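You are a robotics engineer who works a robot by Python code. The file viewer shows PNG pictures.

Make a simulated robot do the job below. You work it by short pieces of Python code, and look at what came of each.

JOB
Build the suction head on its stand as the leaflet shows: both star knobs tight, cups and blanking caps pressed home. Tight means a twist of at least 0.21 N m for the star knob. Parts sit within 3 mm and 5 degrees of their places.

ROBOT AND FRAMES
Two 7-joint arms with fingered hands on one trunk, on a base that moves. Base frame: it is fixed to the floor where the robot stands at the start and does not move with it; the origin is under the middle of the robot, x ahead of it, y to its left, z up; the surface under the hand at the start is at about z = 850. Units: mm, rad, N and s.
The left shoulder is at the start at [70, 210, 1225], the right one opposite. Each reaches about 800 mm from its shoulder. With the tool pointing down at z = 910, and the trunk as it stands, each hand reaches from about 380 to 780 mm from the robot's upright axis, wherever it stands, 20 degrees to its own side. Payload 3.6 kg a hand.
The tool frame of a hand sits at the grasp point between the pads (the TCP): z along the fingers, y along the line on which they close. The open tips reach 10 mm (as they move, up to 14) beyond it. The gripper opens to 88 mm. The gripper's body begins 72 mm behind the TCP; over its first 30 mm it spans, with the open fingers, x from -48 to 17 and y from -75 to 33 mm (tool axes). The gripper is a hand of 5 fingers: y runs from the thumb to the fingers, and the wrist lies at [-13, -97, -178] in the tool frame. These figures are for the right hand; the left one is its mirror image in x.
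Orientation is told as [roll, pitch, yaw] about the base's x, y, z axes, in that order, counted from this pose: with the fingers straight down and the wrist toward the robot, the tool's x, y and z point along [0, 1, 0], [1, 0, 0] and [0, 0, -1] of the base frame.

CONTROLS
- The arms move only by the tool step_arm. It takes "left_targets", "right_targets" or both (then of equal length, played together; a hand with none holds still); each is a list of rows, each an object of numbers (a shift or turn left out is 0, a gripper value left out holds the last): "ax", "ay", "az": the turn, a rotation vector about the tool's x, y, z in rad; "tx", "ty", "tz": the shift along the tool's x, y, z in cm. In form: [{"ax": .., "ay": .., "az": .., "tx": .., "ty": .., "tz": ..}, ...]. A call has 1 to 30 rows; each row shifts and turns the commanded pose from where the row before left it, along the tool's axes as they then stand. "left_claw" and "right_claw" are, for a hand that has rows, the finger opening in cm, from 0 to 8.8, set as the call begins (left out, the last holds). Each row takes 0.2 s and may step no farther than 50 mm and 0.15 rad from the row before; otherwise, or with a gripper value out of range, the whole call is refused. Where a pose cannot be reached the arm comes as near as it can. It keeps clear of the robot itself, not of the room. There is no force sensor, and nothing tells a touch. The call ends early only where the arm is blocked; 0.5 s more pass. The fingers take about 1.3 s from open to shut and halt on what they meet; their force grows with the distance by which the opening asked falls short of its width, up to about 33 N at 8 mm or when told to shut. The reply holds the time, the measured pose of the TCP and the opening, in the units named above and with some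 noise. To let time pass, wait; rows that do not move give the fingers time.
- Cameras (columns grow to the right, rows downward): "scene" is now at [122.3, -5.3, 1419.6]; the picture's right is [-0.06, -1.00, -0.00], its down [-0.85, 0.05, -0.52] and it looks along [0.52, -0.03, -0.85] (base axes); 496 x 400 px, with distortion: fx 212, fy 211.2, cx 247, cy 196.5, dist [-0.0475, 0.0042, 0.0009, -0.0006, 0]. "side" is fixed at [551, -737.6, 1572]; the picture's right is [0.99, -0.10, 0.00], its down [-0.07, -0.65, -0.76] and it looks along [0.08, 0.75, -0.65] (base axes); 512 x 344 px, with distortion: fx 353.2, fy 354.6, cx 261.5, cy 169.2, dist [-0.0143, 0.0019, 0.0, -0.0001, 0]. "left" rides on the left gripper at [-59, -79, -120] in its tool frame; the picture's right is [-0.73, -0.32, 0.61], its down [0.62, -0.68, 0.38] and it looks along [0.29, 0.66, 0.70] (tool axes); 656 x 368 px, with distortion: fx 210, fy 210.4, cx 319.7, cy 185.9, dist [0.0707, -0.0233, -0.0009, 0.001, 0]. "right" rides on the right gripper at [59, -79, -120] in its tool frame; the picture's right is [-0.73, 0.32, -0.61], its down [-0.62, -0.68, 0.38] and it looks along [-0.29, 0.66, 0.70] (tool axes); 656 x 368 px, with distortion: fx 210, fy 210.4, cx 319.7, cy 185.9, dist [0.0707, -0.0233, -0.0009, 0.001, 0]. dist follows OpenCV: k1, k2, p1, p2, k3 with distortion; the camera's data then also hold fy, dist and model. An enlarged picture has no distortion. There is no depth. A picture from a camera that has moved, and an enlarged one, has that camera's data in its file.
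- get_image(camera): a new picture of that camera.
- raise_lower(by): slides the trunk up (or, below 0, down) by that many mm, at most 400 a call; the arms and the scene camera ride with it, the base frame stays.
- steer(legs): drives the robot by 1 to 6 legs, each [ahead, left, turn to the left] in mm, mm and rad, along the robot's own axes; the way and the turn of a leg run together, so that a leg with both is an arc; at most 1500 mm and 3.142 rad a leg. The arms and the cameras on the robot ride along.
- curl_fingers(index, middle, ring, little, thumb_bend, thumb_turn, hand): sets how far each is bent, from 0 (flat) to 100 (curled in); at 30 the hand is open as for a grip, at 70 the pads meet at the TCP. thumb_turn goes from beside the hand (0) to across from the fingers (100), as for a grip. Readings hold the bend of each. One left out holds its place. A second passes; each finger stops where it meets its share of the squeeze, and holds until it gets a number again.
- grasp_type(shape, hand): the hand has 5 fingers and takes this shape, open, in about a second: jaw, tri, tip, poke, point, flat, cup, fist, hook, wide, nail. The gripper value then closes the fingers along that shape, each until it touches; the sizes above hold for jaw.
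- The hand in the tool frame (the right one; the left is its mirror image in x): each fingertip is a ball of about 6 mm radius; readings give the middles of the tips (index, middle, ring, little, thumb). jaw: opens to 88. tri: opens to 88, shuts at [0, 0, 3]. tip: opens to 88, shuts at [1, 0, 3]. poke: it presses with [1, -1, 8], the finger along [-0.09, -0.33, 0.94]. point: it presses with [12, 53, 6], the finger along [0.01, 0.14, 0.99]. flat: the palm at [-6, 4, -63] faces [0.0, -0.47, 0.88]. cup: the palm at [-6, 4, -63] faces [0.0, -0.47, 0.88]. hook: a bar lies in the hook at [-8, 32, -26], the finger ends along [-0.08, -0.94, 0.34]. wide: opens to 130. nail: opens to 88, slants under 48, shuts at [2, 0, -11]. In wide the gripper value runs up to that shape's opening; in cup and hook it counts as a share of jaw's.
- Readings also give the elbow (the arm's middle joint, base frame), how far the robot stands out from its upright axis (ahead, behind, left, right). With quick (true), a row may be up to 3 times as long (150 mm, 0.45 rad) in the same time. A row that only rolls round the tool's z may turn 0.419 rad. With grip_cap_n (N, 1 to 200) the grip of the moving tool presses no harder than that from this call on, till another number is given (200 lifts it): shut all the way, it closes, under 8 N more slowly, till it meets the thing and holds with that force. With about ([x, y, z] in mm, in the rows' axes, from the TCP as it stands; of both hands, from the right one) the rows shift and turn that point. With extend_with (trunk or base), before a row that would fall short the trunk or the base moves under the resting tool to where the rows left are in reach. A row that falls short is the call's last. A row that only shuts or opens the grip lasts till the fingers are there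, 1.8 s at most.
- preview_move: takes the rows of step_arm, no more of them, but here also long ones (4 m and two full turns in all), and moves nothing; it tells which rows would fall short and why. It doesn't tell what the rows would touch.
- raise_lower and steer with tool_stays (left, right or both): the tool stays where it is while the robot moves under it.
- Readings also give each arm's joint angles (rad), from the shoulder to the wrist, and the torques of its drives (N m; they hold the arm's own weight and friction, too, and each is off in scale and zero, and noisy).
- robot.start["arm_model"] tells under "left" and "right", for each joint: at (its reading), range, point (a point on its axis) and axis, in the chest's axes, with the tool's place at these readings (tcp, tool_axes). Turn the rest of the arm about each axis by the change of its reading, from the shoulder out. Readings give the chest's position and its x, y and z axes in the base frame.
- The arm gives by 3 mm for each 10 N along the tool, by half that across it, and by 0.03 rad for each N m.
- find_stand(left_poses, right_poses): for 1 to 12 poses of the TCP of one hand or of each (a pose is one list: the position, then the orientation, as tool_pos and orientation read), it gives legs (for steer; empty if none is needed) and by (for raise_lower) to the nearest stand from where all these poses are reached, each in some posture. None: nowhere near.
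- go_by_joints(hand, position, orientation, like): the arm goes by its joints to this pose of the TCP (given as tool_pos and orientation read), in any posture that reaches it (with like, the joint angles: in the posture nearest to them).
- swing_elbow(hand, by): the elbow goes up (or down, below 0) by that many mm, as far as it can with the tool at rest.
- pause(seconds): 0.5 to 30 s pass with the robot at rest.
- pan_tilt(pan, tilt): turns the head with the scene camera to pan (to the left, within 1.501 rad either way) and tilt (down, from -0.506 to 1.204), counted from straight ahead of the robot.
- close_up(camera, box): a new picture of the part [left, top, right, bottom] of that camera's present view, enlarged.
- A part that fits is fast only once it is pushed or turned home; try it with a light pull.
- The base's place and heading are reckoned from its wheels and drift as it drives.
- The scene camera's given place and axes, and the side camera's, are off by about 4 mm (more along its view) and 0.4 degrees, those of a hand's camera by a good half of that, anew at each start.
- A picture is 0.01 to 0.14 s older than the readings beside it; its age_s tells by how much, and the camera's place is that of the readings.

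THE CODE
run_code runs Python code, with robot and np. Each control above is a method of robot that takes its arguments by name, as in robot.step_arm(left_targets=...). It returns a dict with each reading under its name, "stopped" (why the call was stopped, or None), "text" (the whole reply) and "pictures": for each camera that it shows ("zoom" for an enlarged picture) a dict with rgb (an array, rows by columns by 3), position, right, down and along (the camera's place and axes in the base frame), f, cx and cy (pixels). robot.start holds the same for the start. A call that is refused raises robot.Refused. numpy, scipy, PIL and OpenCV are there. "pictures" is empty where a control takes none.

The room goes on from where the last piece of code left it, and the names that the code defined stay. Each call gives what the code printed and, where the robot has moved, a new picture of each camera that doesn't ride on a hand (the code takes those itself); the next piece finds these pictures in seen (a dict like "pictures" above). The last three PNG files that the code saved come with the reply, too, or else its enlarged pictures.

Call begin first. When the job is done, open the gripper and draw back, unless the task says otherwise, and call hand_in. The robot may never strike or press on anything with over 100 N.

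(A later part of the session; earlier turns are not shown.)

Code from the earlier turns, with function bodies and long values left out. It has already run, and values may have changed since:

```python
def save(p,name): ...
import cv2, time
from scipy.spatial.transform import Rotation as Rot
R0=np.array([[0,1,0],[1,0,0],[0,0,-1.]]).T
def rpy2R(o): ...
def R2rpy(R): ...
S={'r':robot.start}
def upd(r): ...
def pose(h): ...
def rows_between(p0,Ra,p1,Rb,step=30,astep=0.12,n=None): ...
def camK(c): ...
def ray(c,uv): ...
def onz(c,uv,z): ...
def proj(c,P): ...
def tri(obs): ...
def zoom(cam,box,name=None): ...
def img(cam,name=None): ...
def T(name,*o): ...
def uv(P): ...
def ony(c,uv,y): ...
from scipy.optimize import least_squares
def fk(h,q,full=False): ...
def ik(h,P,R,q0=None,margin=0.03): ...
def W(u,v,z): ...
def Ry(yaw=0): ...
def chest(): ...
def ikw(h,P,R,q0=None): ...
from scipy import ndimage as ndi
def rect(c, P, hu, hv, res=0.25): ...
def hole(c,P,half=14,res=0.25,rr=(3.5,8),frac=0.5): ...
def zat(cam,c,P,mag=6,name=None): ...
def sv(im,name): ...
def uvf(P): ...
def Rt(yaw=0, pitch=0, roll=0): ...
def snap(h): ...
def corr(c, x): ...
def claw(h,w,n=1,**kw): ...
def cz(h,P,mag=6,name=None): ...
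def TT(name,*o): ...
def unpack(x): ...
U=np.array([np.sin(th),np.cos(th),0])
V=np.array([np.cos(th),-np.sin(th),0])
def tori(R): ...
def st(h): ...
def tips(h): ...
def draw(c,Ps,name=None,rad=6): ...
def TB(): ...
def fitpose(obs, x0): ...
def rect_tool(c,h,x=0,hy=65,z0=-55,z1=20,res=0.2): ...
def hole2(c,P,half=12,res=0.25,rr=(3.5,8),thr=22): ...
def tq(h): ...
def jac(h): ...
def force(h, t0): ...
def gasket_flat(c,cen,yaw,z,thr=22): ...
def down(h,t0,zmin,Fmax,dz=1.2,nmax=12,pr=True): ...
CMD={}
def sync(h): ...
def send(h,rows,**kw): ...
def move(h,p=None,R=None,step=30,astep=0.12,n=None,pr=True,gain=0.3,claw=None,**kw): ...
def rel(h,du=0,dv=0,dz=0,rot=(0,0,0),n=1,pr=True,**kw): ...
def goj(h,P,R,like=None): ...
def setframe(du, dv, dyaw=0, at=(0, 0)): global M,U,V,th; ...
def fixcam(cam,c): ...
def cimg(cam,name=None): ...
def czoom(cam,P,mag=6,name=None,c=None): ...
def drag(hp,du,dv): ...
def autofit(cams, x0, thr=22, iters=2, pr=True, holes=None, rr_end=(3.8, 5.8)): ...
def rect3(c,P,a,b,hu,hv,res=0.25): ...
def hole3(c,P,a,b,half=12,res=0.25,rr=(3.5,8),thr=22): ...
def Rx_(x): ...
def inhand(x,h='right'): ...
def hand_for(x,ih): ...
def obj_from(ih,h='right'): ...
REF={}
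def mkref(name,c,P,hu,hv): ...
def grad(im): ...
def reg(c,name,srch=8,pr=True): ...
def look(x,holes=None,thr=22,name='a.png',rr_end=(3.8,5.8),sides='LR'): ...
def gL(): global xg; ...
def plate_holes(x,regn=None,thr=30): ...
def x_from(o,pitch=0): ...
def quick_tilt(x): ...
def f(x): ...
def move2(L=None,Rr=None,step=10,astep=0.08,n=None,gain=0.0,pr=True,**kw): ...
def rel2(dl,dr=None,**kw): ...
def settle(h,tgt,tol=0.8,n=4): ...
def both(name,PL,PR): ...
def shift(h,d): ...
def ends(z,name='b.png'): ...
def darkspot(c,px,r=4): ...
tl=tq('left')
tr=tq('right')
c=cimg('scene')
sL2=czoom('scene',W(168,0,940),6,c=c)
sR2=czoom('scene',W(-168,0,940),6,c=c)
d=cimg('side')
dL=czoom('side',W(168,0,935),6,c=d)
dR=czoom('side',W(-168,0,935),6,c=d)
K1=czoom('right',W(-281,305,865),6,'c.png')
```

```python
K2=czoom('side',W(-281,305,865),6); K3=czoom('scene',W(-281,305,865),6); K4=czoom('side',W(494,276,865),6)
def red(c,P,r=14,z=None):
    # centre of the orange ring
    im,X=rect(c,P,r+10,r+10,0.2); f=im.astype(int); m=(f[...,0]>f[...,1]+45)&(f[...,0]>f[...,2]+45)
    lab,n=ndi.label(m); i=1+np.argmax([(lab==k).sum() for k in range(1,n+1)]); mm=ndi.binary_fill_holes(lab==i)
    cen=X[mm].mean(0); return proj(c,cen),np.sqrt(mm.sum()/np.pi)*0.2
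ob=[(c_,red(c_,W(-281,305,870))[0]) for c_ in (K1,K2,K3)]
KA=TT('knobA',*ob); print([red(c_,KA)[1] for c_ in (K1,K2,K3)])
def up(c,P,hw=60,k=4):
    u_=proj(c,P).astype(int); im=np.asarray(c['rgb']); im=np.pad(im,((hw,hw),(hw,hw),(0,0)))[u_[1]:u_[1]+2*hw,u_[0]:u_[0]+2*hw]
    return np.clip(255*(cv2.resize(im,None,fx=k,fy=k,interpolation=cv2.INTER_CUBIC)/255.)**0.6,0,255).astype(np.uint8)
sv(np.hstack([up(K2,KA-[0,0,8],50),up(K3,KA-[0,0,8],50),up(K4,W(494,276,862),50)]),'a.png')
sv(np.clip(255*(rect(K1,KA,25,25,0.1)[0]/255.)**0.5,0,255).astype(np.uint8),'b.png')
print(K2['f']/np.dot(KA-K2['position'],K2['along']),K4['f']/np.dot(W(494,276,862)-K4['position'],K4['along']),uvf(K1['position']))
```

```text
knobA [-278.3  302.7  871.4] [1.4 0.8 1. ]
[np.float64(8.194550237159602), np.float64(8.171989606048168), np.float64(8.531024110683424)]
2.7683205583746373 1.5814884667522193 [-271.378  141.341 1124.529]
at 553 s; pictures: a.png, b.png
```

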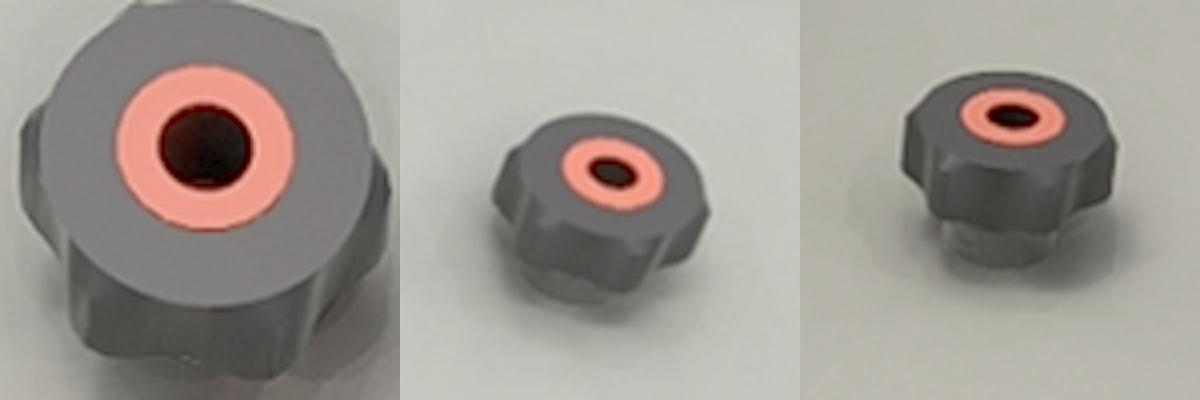

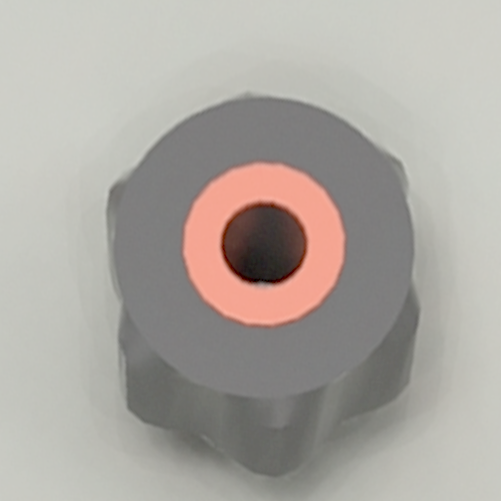

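```python
upd(robot.grasp_type(shape='tri',hand='right')); claw('right',48,n=4)
ka=uvf(KA); Rk=Rt(0.1)
print(ikw('right',W(ka[0],ka[1],868),Rk,S['r']['right_joint angles']))
move('right',W(ka[0],ka[1],930),Rk,step=20); move('right',W(ka[0],ka[1],895),Rk,step=10); upd(robot.pause(seconds=0.5))
H=czoom('right',KA,4); k2=uvf(onz(H,red(H,KA)[0],871.4)); print(k2,red(H,KA)[1])
draw(H,tips('right')[[0,1,4]],'a.png');
```

```text
right w 48.0 [[6.3, 29.8, 3.9], [-6.5, 29.6, 3.2], [-21.2, -6.9, -46.6], [-30.3, -7.7, -51.1], [0.1, -31.4, 1.9]] [48.0, 49.0, 95.0, 96.0, 48.0, 100.0]
(array([ 1.321,  0.52 , -1.782,  0.674, -1.571,  0.537, -2.972]), np.float64(13.5149122854413))
right uvz [-276.6  303.3  930.8] rpy [-0.003  0.003  0.102] w 48.2 t 557.2
!! ['right hand out of reach, approached as far as the arm can: row 1 (row 1: joint 7 at its end (1 is at the shoulder); short by 5.0 mm and 0.0 rad)']
right uvz [-277.3  301.4  926.2] rpy [-0.003  0.003  0.102] w 48.2 t 558.4
[-279.191  302.601  871.4  ] 8.168093544035996
at 559 s; pictures: scene, side, a.png
```

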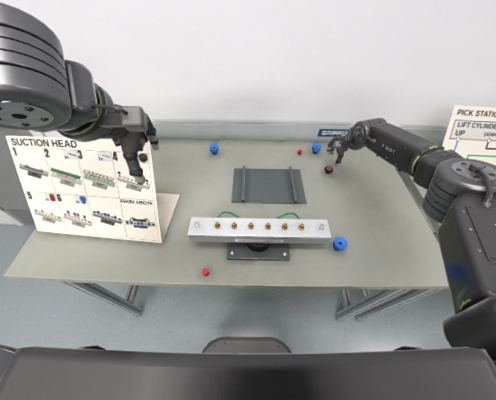

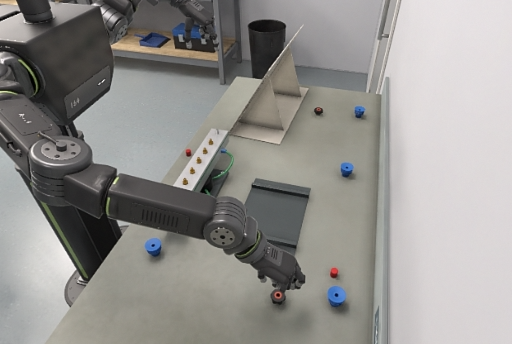

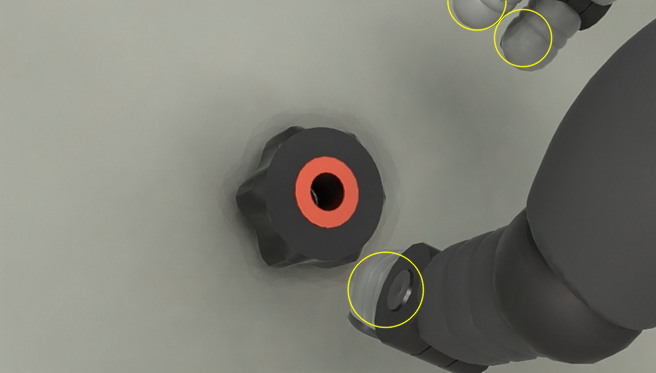

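```python
q0=S['r']['right_joint angles']; print(q0)
for y_ in (-0.42,-0.95):
    print(y_,ikw('right',W(ka[0],ka[1],868),Rt(y_),q0))
def yawrange(h,rel_p,q0,y0=-0.3,margin=0.04):
    q,e=ik(h,np.array(rel_p,float),Rot.from_rotvec([0,0,y0]).as_matrix()@R0,q0,margin); out=[]
    if e>1: return None
    for sg in (1,-1):
        qq=q.copy(); y=y0
        while abs(y-y0)<3.2:
            q2,e=ik(h,np.array(rel_p,float),Rot.from_rotvec([0,0,y+sg*0.25]).as_matrix()@R0,qq,margin)
            if e>1: break
            qq=q2;y+=sg*0.25
        out.append(round(y,2))
    return out
for ua,va,zc in [(25,-422,1225),(-150,-422,1225),(-150,-500,1225),(25,-422,1325)]:
    print(ua,va,zc,yawrange('right',[0-va,-168-ua,957-zc],[1.834,1.035,-2.166,2.251,-2.402,1.07,-1.616]))
```

```text
[1.433, 0.579, -1.768, 0.759, -1.543, 0.658, -3.002]
-0.42 (array([ 1.318,  0.412, -1.773,  0.594, -1.993,  0.735, -2.203]), np.float64(0.0009709308968795186))
-0.95 (array([ 1.32 ,  0.136, -2.106,  0.195, -1.726,  0.938, -1.814]), np.float64(9.129372750632223))
25 -422 1225 [0.7, -1.8]
-150 -422 1225 [1.2, -1.8]
-150 -500 1225 [0.95, -1.3]
25 -422 1325 [0.95, -3.55]
at 559 s; pictures: none, as the robot has not moved
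```

```python
ka=np.array([-278.9,302.6]); Rk=Rt(-0.43)
move('right',W(*ka,925),Rk); move('right',W(*ka,885),Rk,step=10); move('right',W(*ka,868.5),Rk,step=4); settle('right',[*ka,868.5])
H=czoom('right',KA,4); print(uvf(onz(H,red(H,KA)[0],871.4)))
im1=draw(H,tips('right')[[0,1,4]])
claw('right',20,n=8,grip_cap_n=7); claw('right',20,n=4,grip_cap_n=15)
H=czoom('right',KA,4); print(uvf(onz(H,red(H,KA)[0],871.4))); im2=draw(H,tips('right')[[0,1,4]]); sv(np.hstack([im1,im2]),'a.png')
p,R=pose('right'); kin=R.T@(onz(H,red(H,KA)[0],871.4)-p); print(kin)
rel('right',dz=30,n=6)
p,R=pose('right'); H=czoom('right',p+R@kin,4,'b.png'); A=czoom('side',p,6,'c.png')
```

```text
right uvz [-280.5  303.5  924.6] rpy [-0.003 -0.004 -0.44 ] w 48.2 t 560.4
right uvz [-278.9  303.6  885.2] rpy [ 0.003  0.001 -0.429] w 48.2 t 562.2
right uvz [-279.   302.7  867.9] rpy [ 0.003  0.001 -0.429] w 48.2 t 563.6
right uvz [-279.   302.7  867.9] rpy [ 0.003  0.001 -0.429] w 48.2 t 563.6
[-280.267  303.491  871.4  ]
right w 24.2 [[7.6, 18.0, 4.3], [-8.3, 17.4, 3.6], [-21.2, -5.6, -54.8], [-31.5, -3.8, -59.6], [0.4, -21.2, 2.9]] [58.0, 59.0, 100.0, 100.0, 58.0, 100.0]
right w 22.8 [[7.6, 18.0, 4.3], [-7.0, 17.2, 2.5], [-20.5, -4.2, -55.2], [-30.9, -3.4, -59.2], [0.4, -21.2, 2.9]] [59.0, 60.0, 100.0, 100.0, 57.0, 100.0]
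[-279.382  303.367  871.4  ]
[-0.275  0.654 -3.501]
right uvz [-278.4  302.7  898.3] rpy [ 0.003  0.001 -0.429] w 23.2 t 569.4
at 569 s; pictures: scene, side, a.png, b.png, c.png
```

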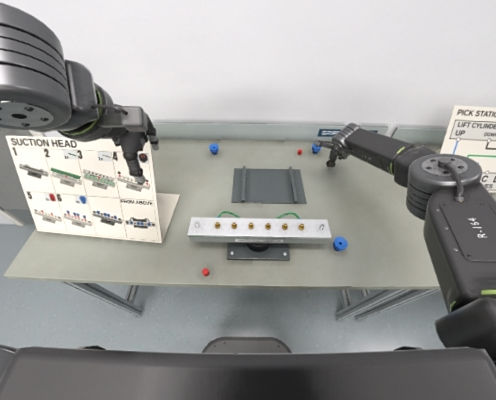

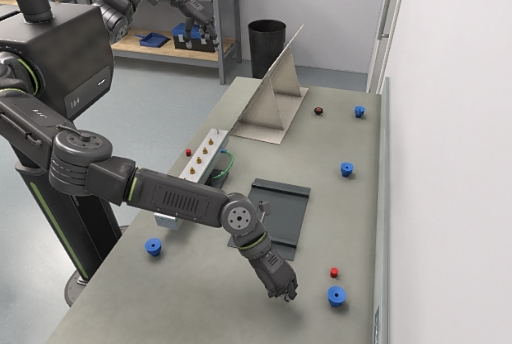

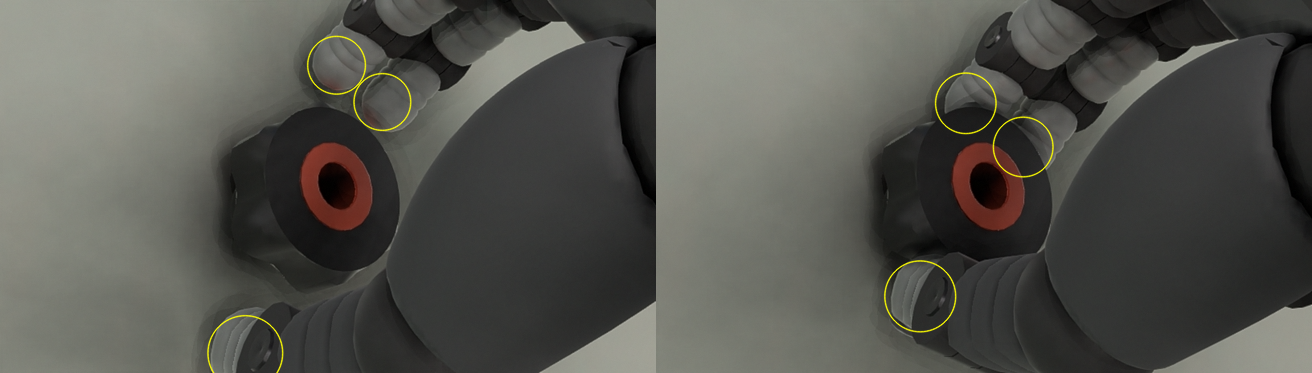

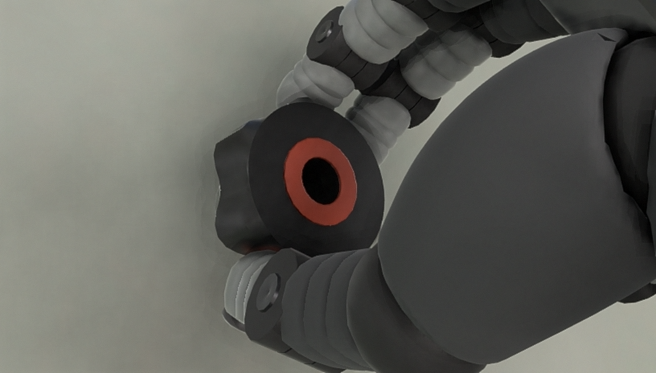

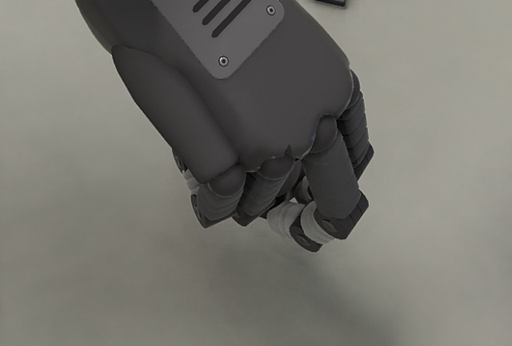

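```python
def contour_sub(score,level,seed=None,outer=True):
    k=3; s=cv2.resize(cv2.GaussianBlur(score.astype(np.float32),(0,0),0.8),None,fx=k,fy=k,interpolation=cv2.INTER_CUBIC)
    cs,_=cv2.findContours((s>level).astype(np.uint8),cv2.RETR_EXTERNAL,cv2.CHAIN_APPROX_NONE)
    c_=max(cs,key=cv2.contourArea)[:,0,:].astype(float); return (c_+0.5)/k-0.5
def fitcircle(obs,P0,rad,fixz=None,level=False):
    # obs: list of (cam, Nx2 px). returns centre, normal, radius
    rays=[]
    for c,px in obs:
        K,d,Rm,t=camK(c); x=cv2.undistortPoints(px[:,None,:].astype(float),K,d)[:,0]; rays.append((t,np.c_[x,np.ones(len(x))]@Rm))
    def un(x):
        P=x[:3].copy(); n=np.array([0,0,1.])+(0 if level else x[3]*U+x[4]*V); n/=np.linalg.norm(n); r=rad
        if fixz is not None: P[2]=fixz; r=x[5]
        return P,n,r
    def f(x):
        P,n,r=un(x); out=[]
        for t,v in rays:
            X=t+v*(((P-t)@n)/(v@n))[:,None]; out.append(np.linalg.norm(X-P,axis=1)-r)
        return np.r_[np.concatenate(out),1e-4*x[3:5],1e-6*(x[2]-P0[2]),1e-6*(x[5]-rad)]
    s=least_squares(f,np.r_[P0,0,0,rad],x_scale=[1,1,1,.05,.05,1],loss='soft_l1',f_scale=0.1); P,n,r=un(s.x); return P,n,r,np.abs(s.fun).mean()
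def ring_px(c):
    f=np.asarray(c['rgb']).astype(np.float32); sc=f[...,0]-(f[...,1]+f[...,2])/2
    return contour_sub(sc,0.5*np.median(sc[sc>0.6*np.percentile(sc,99.5)]))[::5]
P,n,r,e=fitcircle([(K1,ring_px(K1))],KA,8.2,fixz=871.4); print('table',uvf(P),n@U,n@V,r,e); RK=r
def knob_in(h,guess,name=None):
    p,R=pose(h); H=czoom(h,p+R@guess,6,name); P,n,r,e=fitcircle([(H,ring_px(H))],p+R@guess,RK)
    print('knob top',uvf(P).round(2),'lean u,v',round(n@U,3),round(n@V,3),'in hand',(R.T@(P-p)).round(2),(R.T@n).round(3),'err',round(e,3)); return P,n,R.T@(P-p),R.T@n
P,n,kin,kn=knob_in('right',kin)
move('right',W(-230,150,1000),Rt(-0.2),step=20)
P,n,kin,kn=knob_in('right',kin,'a.png')
czoom('scene',P,6,'b.png'); czoom('side',P,6,'c.png');
```

```text
table [-279.622  303.273  871.4  ] 0.0008066563428029271 -0.009673706827583442 8.023285028189672 0.02463662067352493
knob top [-277.32  304.24  901.73] lean u,v 0.005 0.017 in hand [ 1.62  0.94 -3.42] [ 0.015  0.012 -1.   ] err 0.03
right uvz [-228.9  149.2  999. ] rpy [-0.002 -0.002 -0.204] w 23.0 t 572.3
knob top [-228.45  149.41 1003.56] lean u,v 0.029 0.015 in hand [ 0.49  0.13 -4.56] [ 0.029  0.011 -1.   ] err 0.028
at 572 s; pictures: scene, side, a.png, b.png, c.png
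```

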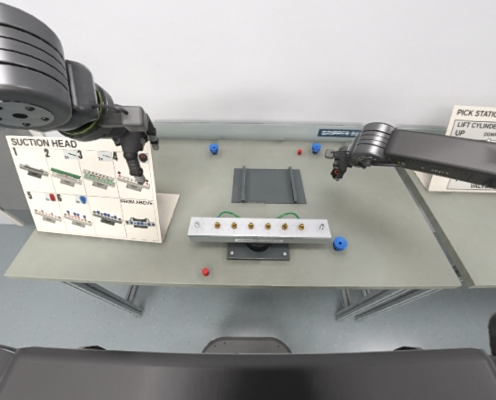

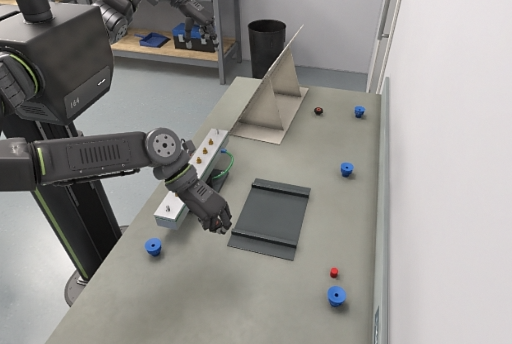

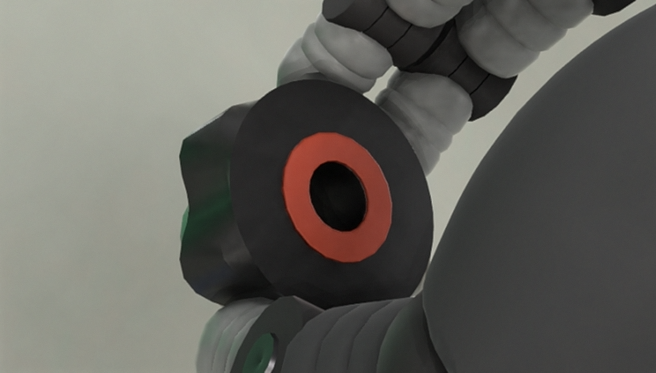

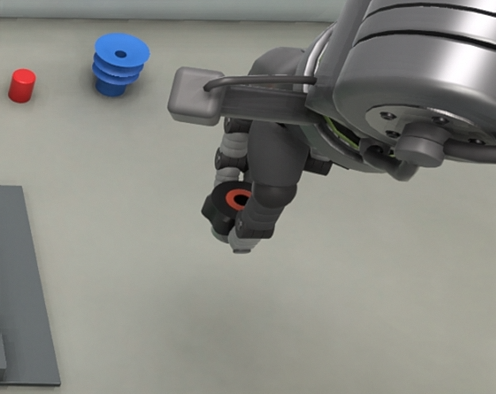

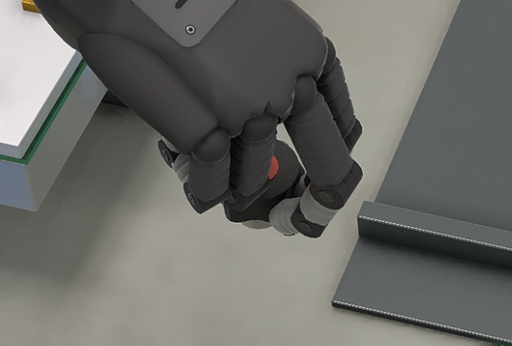

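```python
move('right',W(-168.1,0,1005),Rt(0.4),step=20); move('right',W(-168.1,0,992),Rt(0.4),step=5); upd(robot.pause(seconds=0.5)); print(S['r']['right_joint angles'],[l for l in S['r']['text'].split('\n') if 'allow' in l])
P,n,kin,kn=knob_in('right',kin)
H=czoom('right',W(-168.1,0,968),4,'a.png'); print(proj(H,W(-168.1,0,952.6)))
A=czoom('side',W(-168.1,0,968),6,'b.png'); C=czoom('scene',W(-168.1,0,968),6,'c.png')
```

```text
right uvz [-168.8   -0.6 1005.1] rpy [0.  0.  0.4] w 23.0 t 574.7
right uvz [-168.     0.7  993.2] rpy [0.003 0.001 0.398] w 22.6 t 575.6
[1.817, 1.25, -2.065, 2.4, -2.262, 0.916, -2.133] []
knob top [-167.26    0.53  997.26] lean u,v -0.012 0.013 in hand [ 0.6   0.15 -3.96] [-0.013  0.006 -1.   ] err 0.025
[288.008 203.915]
at 576 s; pictures: scene, side, a.png, b.png, c.png
```

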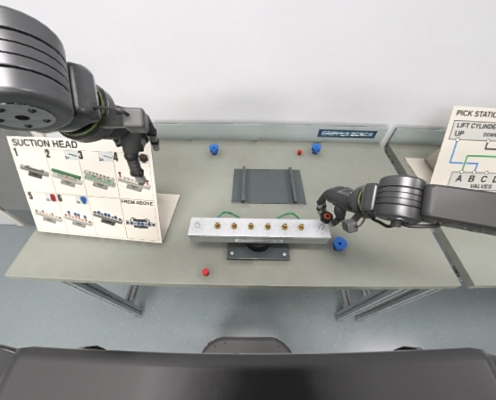

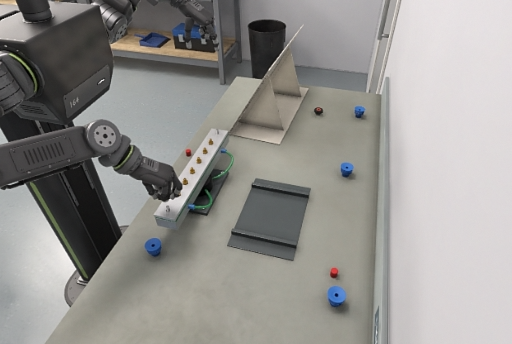

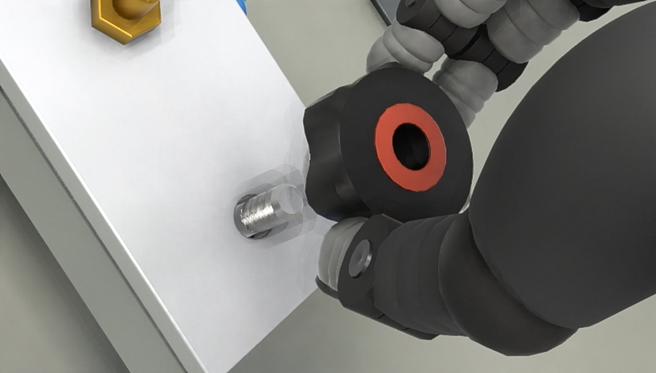

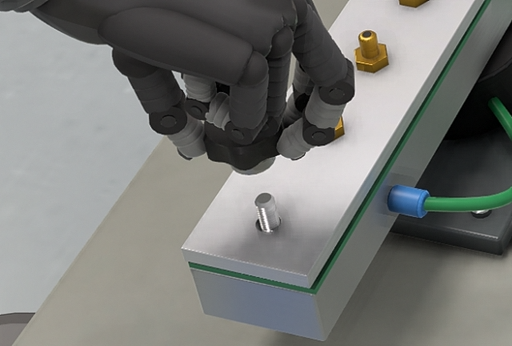

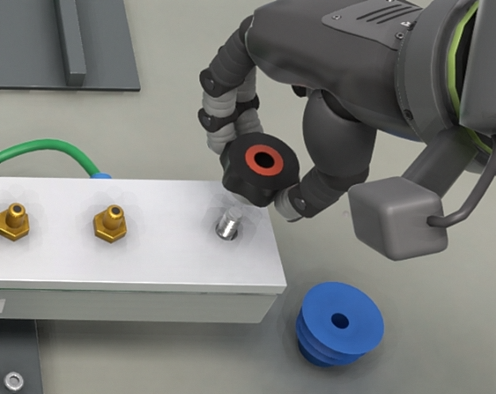

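```python
def anchor(c,px,P):
    c2=dict(c); d=onz(c,px,P[2])-P; c2['position']=c['position']-d; print('anchor',(uvf(P+d)-uvf(P)).round(2)); return c2
SRt=W(-168.1,0,952.6)
H2=anchor(H,(291,199),SRt); C2=anchor(C,(233,212),SRt)
Pk,n,r,e=fitcircle([(H2,ring_px(H2)),(C2,ring_px(C2))],P,RK); print(uvf(Pk),n@U,n@V,e)
Pt,res=tri([(H2,red(H2,P)[0]),(C2,red(C2,P)[0])]); print(uvf(Pt),res)
off=uvf(Pt)-uvf(pose('right')[0]); print(off)
tg=np.array([-168.1,0,952.6+21.4+2])-off; print(tg)
move('right',W(*tg),Rt(0.4),step=4); settle('right',tg,tol=0.6)
t0=tq('right')
A=czoom('side',W(-168.1,0,960),6,'b.png'); C=czoom('scene',W(-168.1,0,960),6,'c.png')
```

```text
anchor [0.42 1.26 0.  ]
anchor [0.64 0.56 0.  ]
[-167.298   -2.461  999.447] -0.014358989374178805 0.028920408518800286 0.15540706506383875
[-167.255   -2.687  999.953] [0.206 0.206]
[ 0.605 -3.306  6.653]
[-168.705    3.306  969.347]
right uvz [-168.3    3.7  971. ] rpy [0.003 0.001 0.398] w 22.8 t 577.8
right uvz [-169.4    3.3  969.6] rpy [0.003 0.003 0.398] w 23.2 t 580.3
at 580 s; pictures: scene, side, b.png, c.png
```

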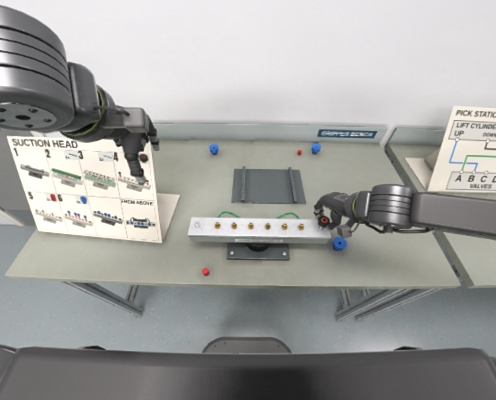

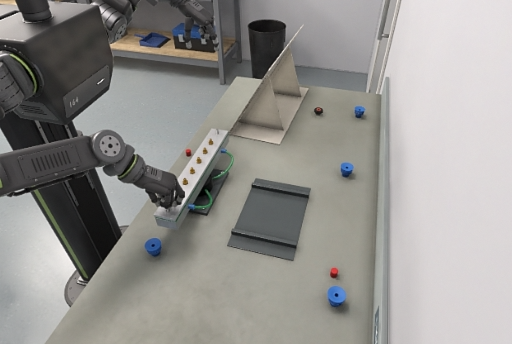

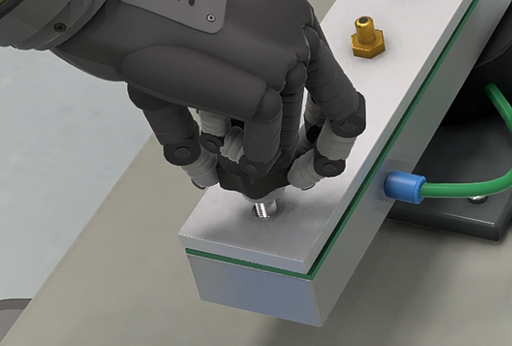

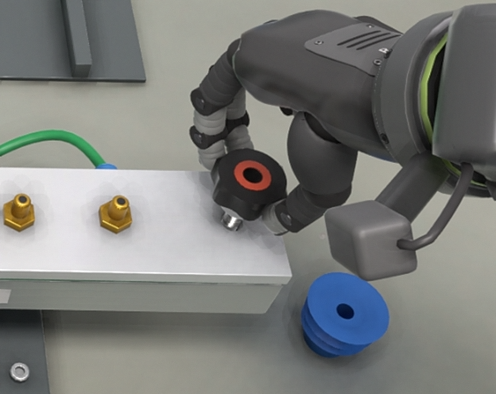

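```python
print(force('right',t0))
rel('right',dz=4,du=0.8,dv=-1.8,n=3); settle('right',[-168.4,1.4,974],tol=0.7)
p,R=pose('right'); Pk=p+R@kin
A=czoom('side',W(-168.1,0,960),6); C,_=reg(czoom('scene',W(-130,-10,930),6),'RN')
print('scene ring',uvf(onz(C,red(C,Pk)[0],Pk[2])))
def circ(c,P,r,im,k=1,off=(0,0),col=(255,255,0)):
    a=np.linspace(0,2*np.pi,60); pts=proj(c,P+r*np.outer(np.cos(a),U)+r*np.outer(np.sin(a),V)); cv2.polylines(im,[(((pts-off+0.5)*k-0.5)*16).astype(np.int32)],True,col,1,cv2.LINE_AA,4)
def overlay(c,P,circles,hw=60,k=5):
    im=np.ascontiguousarray(up(c,P,hw,k)); o=proj(c,P).astype(int)-hw
    for Q,r in circles: circ(c,Q,r,im,k,o)
    return im
zb=Pk[2]-21.4
sv(np.hstack([overlay(c_,W(-168.1,0,960),[(W(-168.1,0,zb),9),(W(-168.1,0,938.1),4),(W(-168.1,0,Pk[2]),15)]) for c_ in (A,C)]),'a.png')
```

```text
[0. 0. 0.]
right uvz [-167.4    2.6  972.4] rpy [0.003 0.001 0.398] w 23.4 t 581.2
right uvz [-167.9    0.8  973.5] rpy [0.003 0.001 0.398] w 23.0 t 583.7
reg RN -0.07 0.25 q 0.99
scene ring [-167.556   -0.324  977.458]
at 584 s; pictures: scene, side, a.png
```

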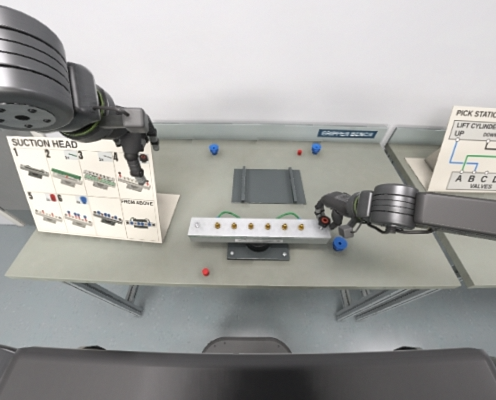

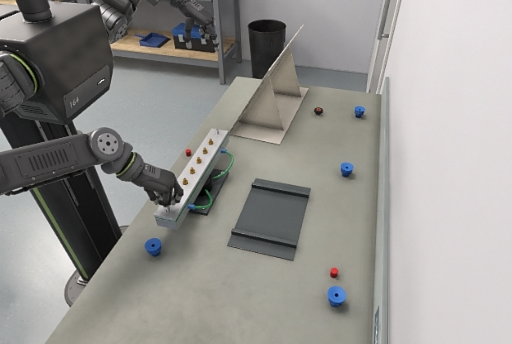

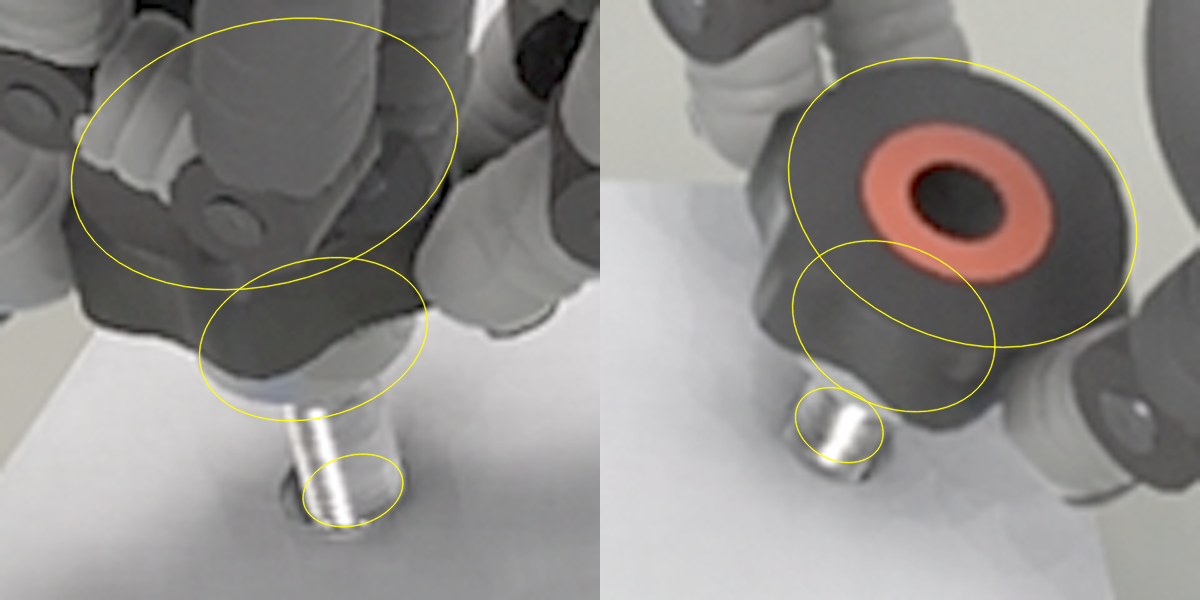

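```python
t0=tq('right'); F=down('right',t0,952,3.5,dz=1.2,nmax=16)
P,n,kin,kn=knob_in('right',kin)
A=czoom('side',W(-168.1,0,960),6); C,_=reg(czoom('scene',W(-130,-10,930),6),'RN'); zb=P[2]-21.4
sv(np.hstack([overlay(c_,W(-168.1,0,955),[(W(-168.1,0,zb),9),(W(-168.1,0,937),4),(W(-168.1,0,P[2]),15)]) for c_ in (A,C)]),'a.png')
```

```text
[-167.8    0.8  973.5] [0.003 0.001 0.398] F [-0.4 -0.4  0.6] w 23.0
    [-168.3    0.9  973. ] [0.003 0.001 0.4  ] F [-1.  -1.8  2.2] w 23.0
    [-168.2    0.9  971.6] [0.003 0.001 0.4  ] F [-0.2 -1.5  1.4] w 23.0
    [-167.9    0.2  969.7] [0.003 0.001 0.4  ] F [-0.9 -1.7  2.2] w 23.0
    [-169.     1.3  970.2] [0.003 0.001 0.4  ] F [-1.3 -2.   3.1] w 23.0
    [-167.4    1.1  967.2] [ 0.003 -0.001  0.398] F [-1.   0.1  2.5] w 23.8
    [-169.2    1.   966. ] [0.003 0.001 0.4  ] F [-1.4 -1.6  2.9] w 22.9
    [-169.1    0.4  966.4] [0.003 0.001 0.398] F [-0.3  1.3  1. ] w 22.9
    [-169.8    0.2  963.3] [0.003 0.001 0.4  ] F [-0.7 -0.1  1.7] w 22.4
    [-169.4    0.3  963. ] [0.003 0.001 0.398] F [-0.1  0.8 -0.7] w 22.5
    [-169.6    0.6  960.5] [0.003 0.001 0.398] F [-1.9  2.3  0.6] w 23.6
    [-169.2    0.4  960.3] [ 0.003 -0.001  0.398] F [-1.6  3.4  1.4] w 22.6
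    [-169.2    0.4  960. ] [ 0.003 -0.001  0.398] F [-3.2  1.5  6.6] w 22.4
knob top [-167.58    0.61  963.6 ] lean u,v 0.005 -0.004 in hand [ 1.45  0.83 -3.59] [ 0.009 -0.001 -1.   ] err 0.028
reg RN 0.04 0.26 q 0.98
at 594 s; pictures: scene, side, a.png
```

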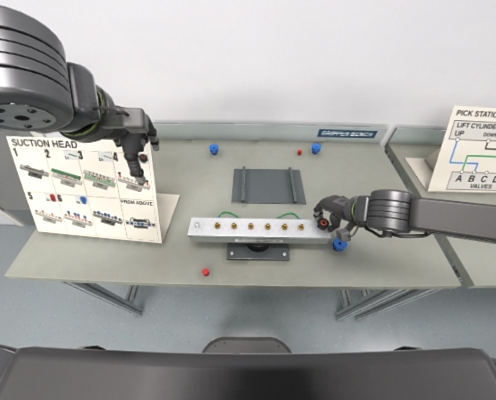

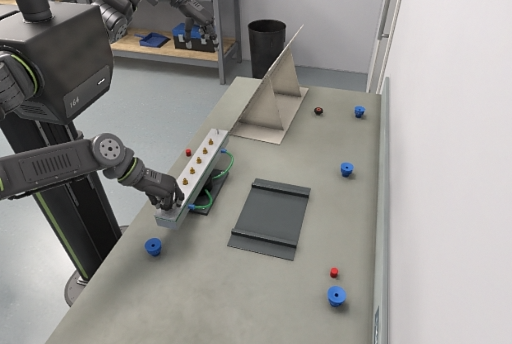

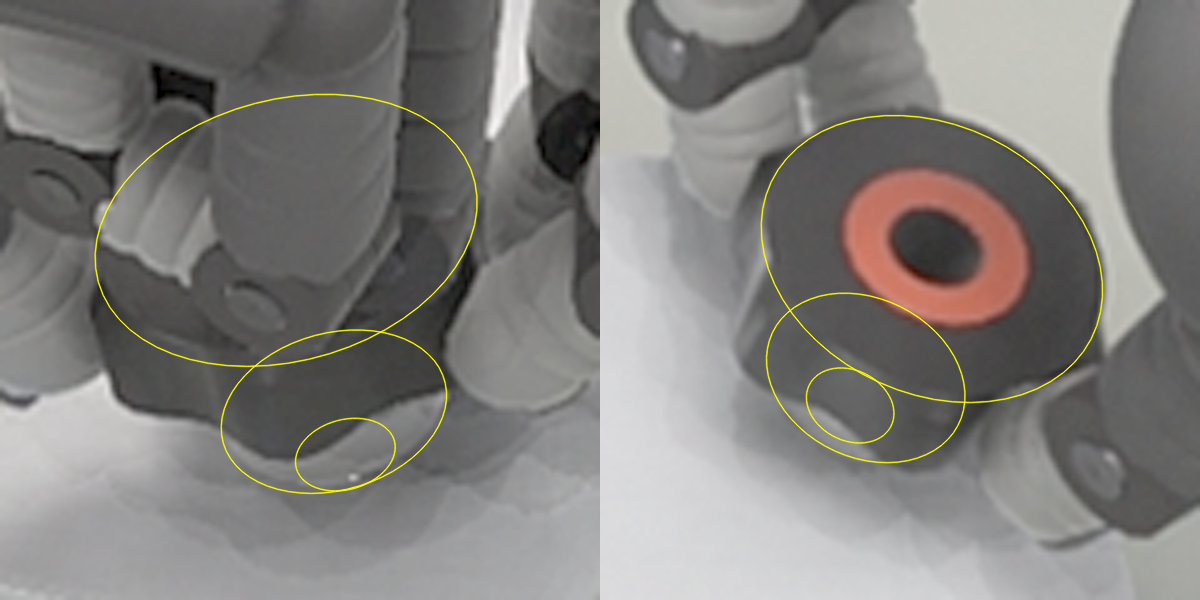

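```python
def turn(h,axis,k_xy,y0,y1,z0,z1,dstep=0.12,**kw):
    n=int(np.ceil(abs(y1-y0)/dstep)); rows=[]; cur=CMD[h]
    for i in range(1,n+1):
        y=y0+(y1-y0)*i/n; R=Rt(y); P=W(axis[0],axis[1],z0+(z1-z0)*i/n)-R@np.array([k_xy[0],k_xy[1],0])
        rows+=rows_between(*cur,P,R,n=1); cur=(P,R)
    r,ok=send(h,rows,**kw)
    if ok: CMD[h]=cur
    return ok
print(uvf(CMD['right'][0]),tori(CMD['right'][1]))
AX=(-167.9,0.6); zc=uvf(CMD['right'][0])[2]; y=0.4; ims=[]
for i in range(4):
    ok=turn('right',AX,(0.7,0.3),y,y-0.5,zc,zc-0.15); y-=0.5; zc-=0.15; st('right'); print('   ',tq('right'),np.array(S['r']['right_fingertips'])[[0,1,4]].ravel())
    H=czoom('right',W(-168.1,0,958),6); ims.append(H['rgb'])
    if not ok: break
sv(np.vstack([np.hstack(ims[:2]),np.hstack(ims[-2:])]),'a.png'); print(S['r']['right_joint angles'])
```

```text
[-168.894    0.393  959.075] [0.001 0.    0.399]
right uvz [-169.8    0.5  960.5] rpy [-0.008 -0.001 -0.096] w 22.9 t 595.6
    [ 6.46 -1.19  4.46  2.75  0.16 -0.29  0.05] [  6.7  18.4   4.7  -7.   17.7   2.8  -0.2 -19.7   3. ]
right uvz [-169.7    0.3  960.2] rpy [-0.003 -0.007 -0.6  ] w 22.8 t 597.2
    [ 8.69 -2.09  5.13  0.46 -0.38 -0.22  0.08] [  6.7  18.4   4.7  -7.   17.7   2.8  -0.8 -20.6   1.6]
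right uvz [-169.9   -1.5  959.9] rpy [-0.002 -0.007 -1.098] w 22.7 t 598.7
    [ 8.82 -1.1   4.53 -0.19 -0.2  -0.42  0.07] [  6.7  18.4   4.7  -7.   17.7   2.8  -0.5 -19.7   3.1]
right uvz [-167.6   -2.6  960.9] rpy [-0.003 -0.005 -1.599] w 23.1 t 600.2
    [12.03  0.2   4.69 -1.18 -0.37 -0.37  0.04] [  6.7  18.4   4.7  -7.   17.7   2.8   1.5 -20.    3.3]
[2.121, 0.269, -2.548, 2.03, -1.4, 1.307, -0.117]
at 600 s; pictures: scene, side, a.png
```

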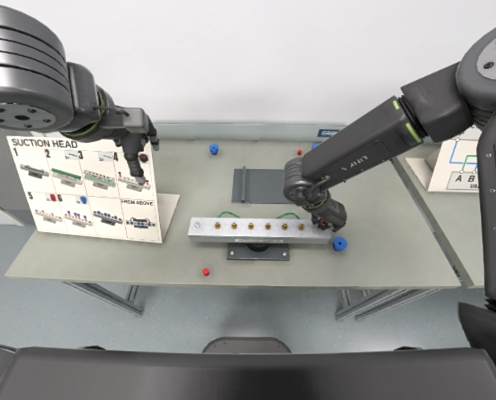

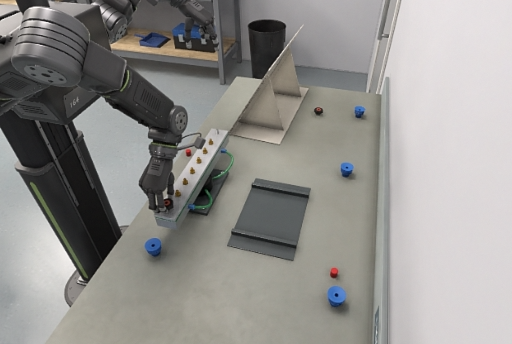

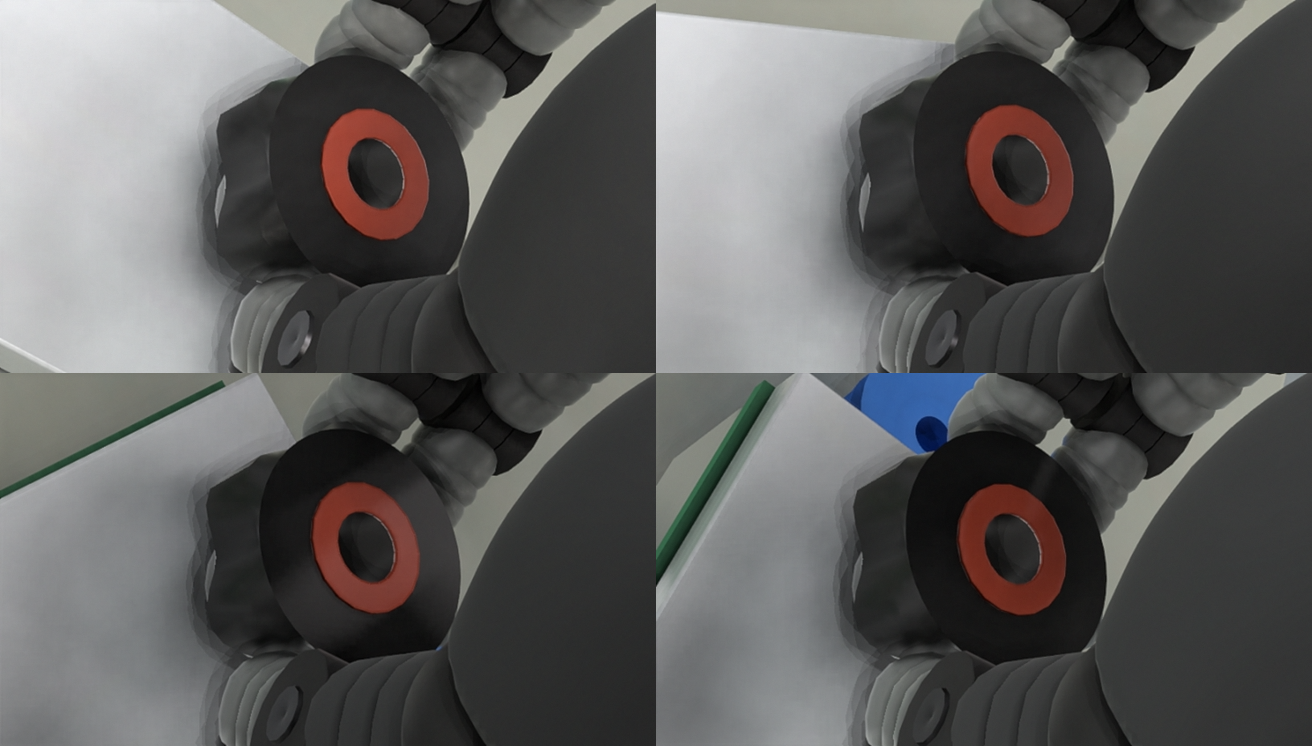

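```python
def axis_z(c,px,ax):
    t,v=ray(c,px); a=W(ax[0],ax[1],0); k=((a-t)[:2]@v[:2])/(v[:2]@v[:2]); Q=t+k*v; return round(Q[2],2),round(float(np.linalg.norm((Q-a)[:2])),2)
def knob_z(ax,sd,h):
    out={}
    for cam in ('scene','side',h):
        c_=czoom(cam,W(ax[0],ax[1],955),6)
        if cam=='scene':
            _,(a,b,q)=reg(czoom('scene',W(*REF[sd+'N'][0]),6),sd+'N',pr=False)
            if q>0.7: c_['position']=c_['position']-a*U-b*V
        try:
            px,rad=red(c_,W(ax[0],ax[1],961),r=8)
            if 7.7<rad<8.6: out[cam]=tuple(float(x) for x in axis_z(c_,px,ax))
        except Exception: pass
    return out
def stroke(h,AX,sd,y0,y1,ztcp,sink=0.6,cap=15,yback=None,w_open=44):
    claw_(h,w_open,cap=30); yc=tori(CMD[h][1])[2]; zc=uvf(CMD[h][0])[2]
    print(' z at end',knob_z((np.sign(AX[0])*168.1,0),sd,h))
    turn(h,AX,(0,0),yc,y0,zc,ztcp,dstep=0.14)
    print(' z at start',knob_z((np.sign(AX[0])*168.1,0),sd,h))
    claw_(h,15,cap=cap,n=6); st(h)
    ok=turn(h,AX,(0,0),y0,y1,ztcp,ztcp-sink); st(h); print('   ',tq(h),np.array(S['r'][h+'_fingertips'])[[0,1,4]].ravel())
    return ok
def claw_(h,w,cap,n=3): upd(robot.step_arm(**{h+'_targets':[{'tx':0}]*n,h+'_claw':w/10},grip_cap_n=cap))
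ims=[]
for i in range(2):
    stroke('right',(-168.4,0.4),'R',0.494,-1.6,959.5-0.6*i); ims.append(czoom('right',W(-168.1,0,958),6)['rgb'])
sv(np.hstack(ims),'a.png')
```

```text
z at end {'right': (965.9, 0.36)}
 z at start {'scene': (965.15, 0.14), 'right': (964.91, 0.32)}
right uvz [-167.6   -0.2  959.6] rpy [-0.003  0.002  0.496] w 23.4 t 608.5
right uvz [-168.2   -1.4  960.3] rpy [-0.001 -0.002 -1.593] w 22.5 t 612.9
    [11.95  0.89  3.42 -0.75 -0.21  0.69 -0.04] [  7.1  18.1   2.6  -8.1  18.1   3.5   0.4 -20.2   2. ]
 z at end {'side': (965.05, 0.37), 'right': (964.24, 0.22)}
 z at start {'scene': (964.71, 0.13), 'right': (966.22, 0.9)}
right uvz [-167.6   -0.4  959.3] rpy [-0.005  0.     0.492] w 23.2 t 621.0
right uvz [-168.2   -0.9  960.4] rpy [-0.001 -0.006 -1.596] w 21.9 t 625.0
    [11.44  0.67  4.6  -1.1  -0.09  0.4   0.09] [  7.2  17.7   4.2  -7.1  18.7   3.2   1.4 -20.4   3.4]
at 625 s; pictures: scene, side, a.png
```

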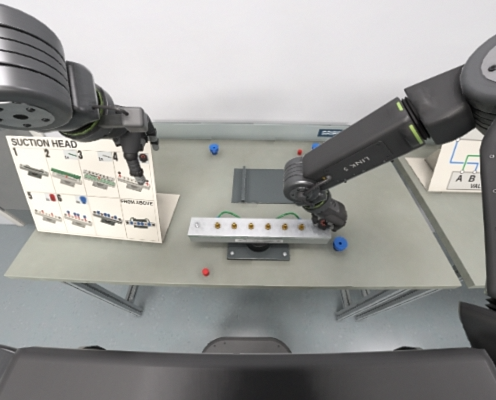

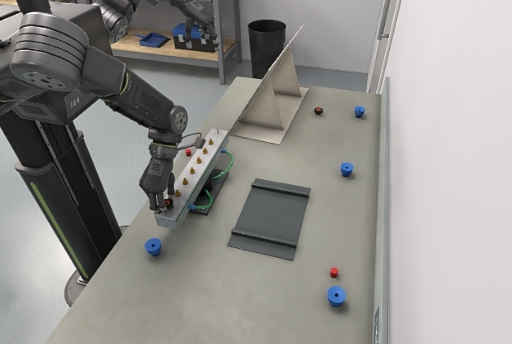

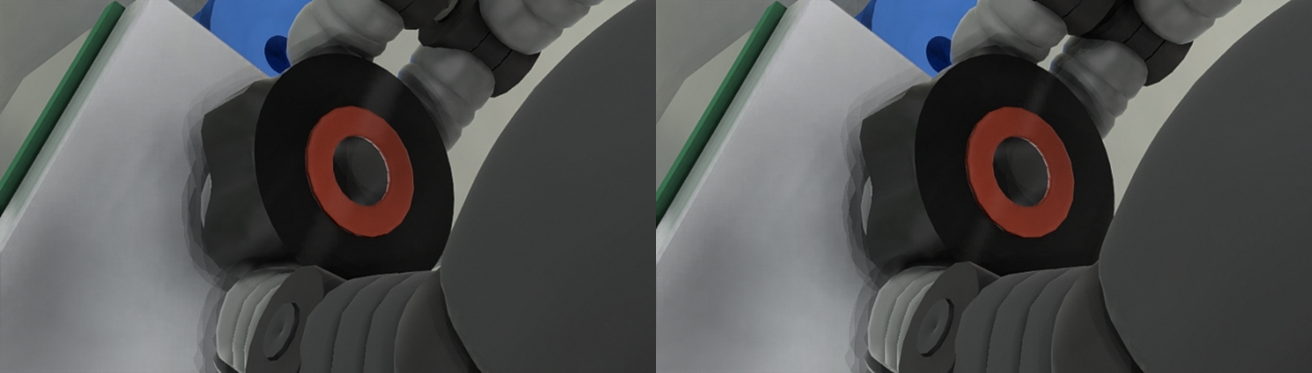

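```python
ims=[]
for i in range(5):
    ok=stroke('right',(-168.4,0.4),'R',0.494,-1.6,959.6-0.42*i,sink=0.5); ims.append(czoom('right',W(-168.1,0,956),6)['rgb'][:,130:530])
    if not ok: break
sv(np.hstack(ims),'a.png')
```

```text
z at end {'right': (965.67, 0.11)}
 z at start {'scene': (964.12, 0.1), 'right': (963.71, 0.21)}
right uvz [-169.4   -0.7  960.8] rpy [0.001 0.001 0.491] w 25.1 t 633.6
right uvz [-167.    -0.6  961.4] rpy [ 0.002 -0.003 -1.598] w 24.4 t 637.6
    [13.   -0.2   4.44 -2.35 -0.62  0.77  0.16] [  7.3  18.8   3.4  -7.4  18.2   2.8   0.2 -19.3   1.7]
 z at end {'right': (963.5, 0.73)}
 z at start {'scene': (963.73, 0.12), 'right': (963.68, 0.16)}
right uvz [-167.5    0.7  961. ] rpy [-0.005  0.002  0.494] w 26.0 t 646.1
right uvz [-168.1   -0.   962.4] rpy [ 0.     0.002 -1.603] w 24.6 t 650.1
    [12.24  0.62  4.66 -1.21 -0.18  0.47  0.05] [  7.4  18.8   3.1  -7.8  19.3   3.3   1.5 -18.4   1.7]
 z at end {'side': (963.84, 0.46), 'right': (963.94, 0.15)}
 z at start {'scene': (963.23, 0.13), 'right': (964.72, 0.04)}
right uvz [-168.5    0.   960.8] rpy [-0.006 -0.001  0.488] w 25.2 t 658.6
right uvz [-166.6   -0.4  961.8] rpy [ 0.002 -0.004 -1.606] w 24.1 t 662.7
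    [10.67  0.59  4.22  0.24  0.68  0.47 -0.1 ] [  6.9  18.8   2.8  -8.3  18.9   2.1   1.2 -19.6   2.4]
 z at end {'right': (963.89, 0.51)}
 z at start {'scene': (963.09, 0.07), 'right': (963.47, 0.0)}
right uvz [-169.8    0.3  959.3] rpy [ 0.    -0.001  0.487] w 22.8 t 670.6
right uvz [-169.4   -1.8  961.4] rpy [-0.004 -0.007 -1.602] w 21.5 t 674.7
    [12.26  0.84  4.5  -2.01 -0.56  0.5   0.06] [  8.3  16.7   3.9  -6.2  16.3   2.9   0.  -20.1   1.9]
 z at end {'right': (961.82, 0.29)}
 z at start {'scene': (962.59, 0.03), 'right': (962.25, 0.22)}
right uvz [-169.7    0.8  960.8] rpy [-0.     0.005  0.487] w 23.1 t 682.0
right uvz [-168.4   -0.8  962.2] rpy [ 0.004 -0.006 -1.606] w 20.6 t 686.0
    [12.96  0.28  4.22 -2.48 -0.74  0.65  0.18] [  7.   17.8   4.2  -7.1  15.3   3.8  -0.8 -19.2   1.4]
at 686 s; pictures: scene, side, a.png
```

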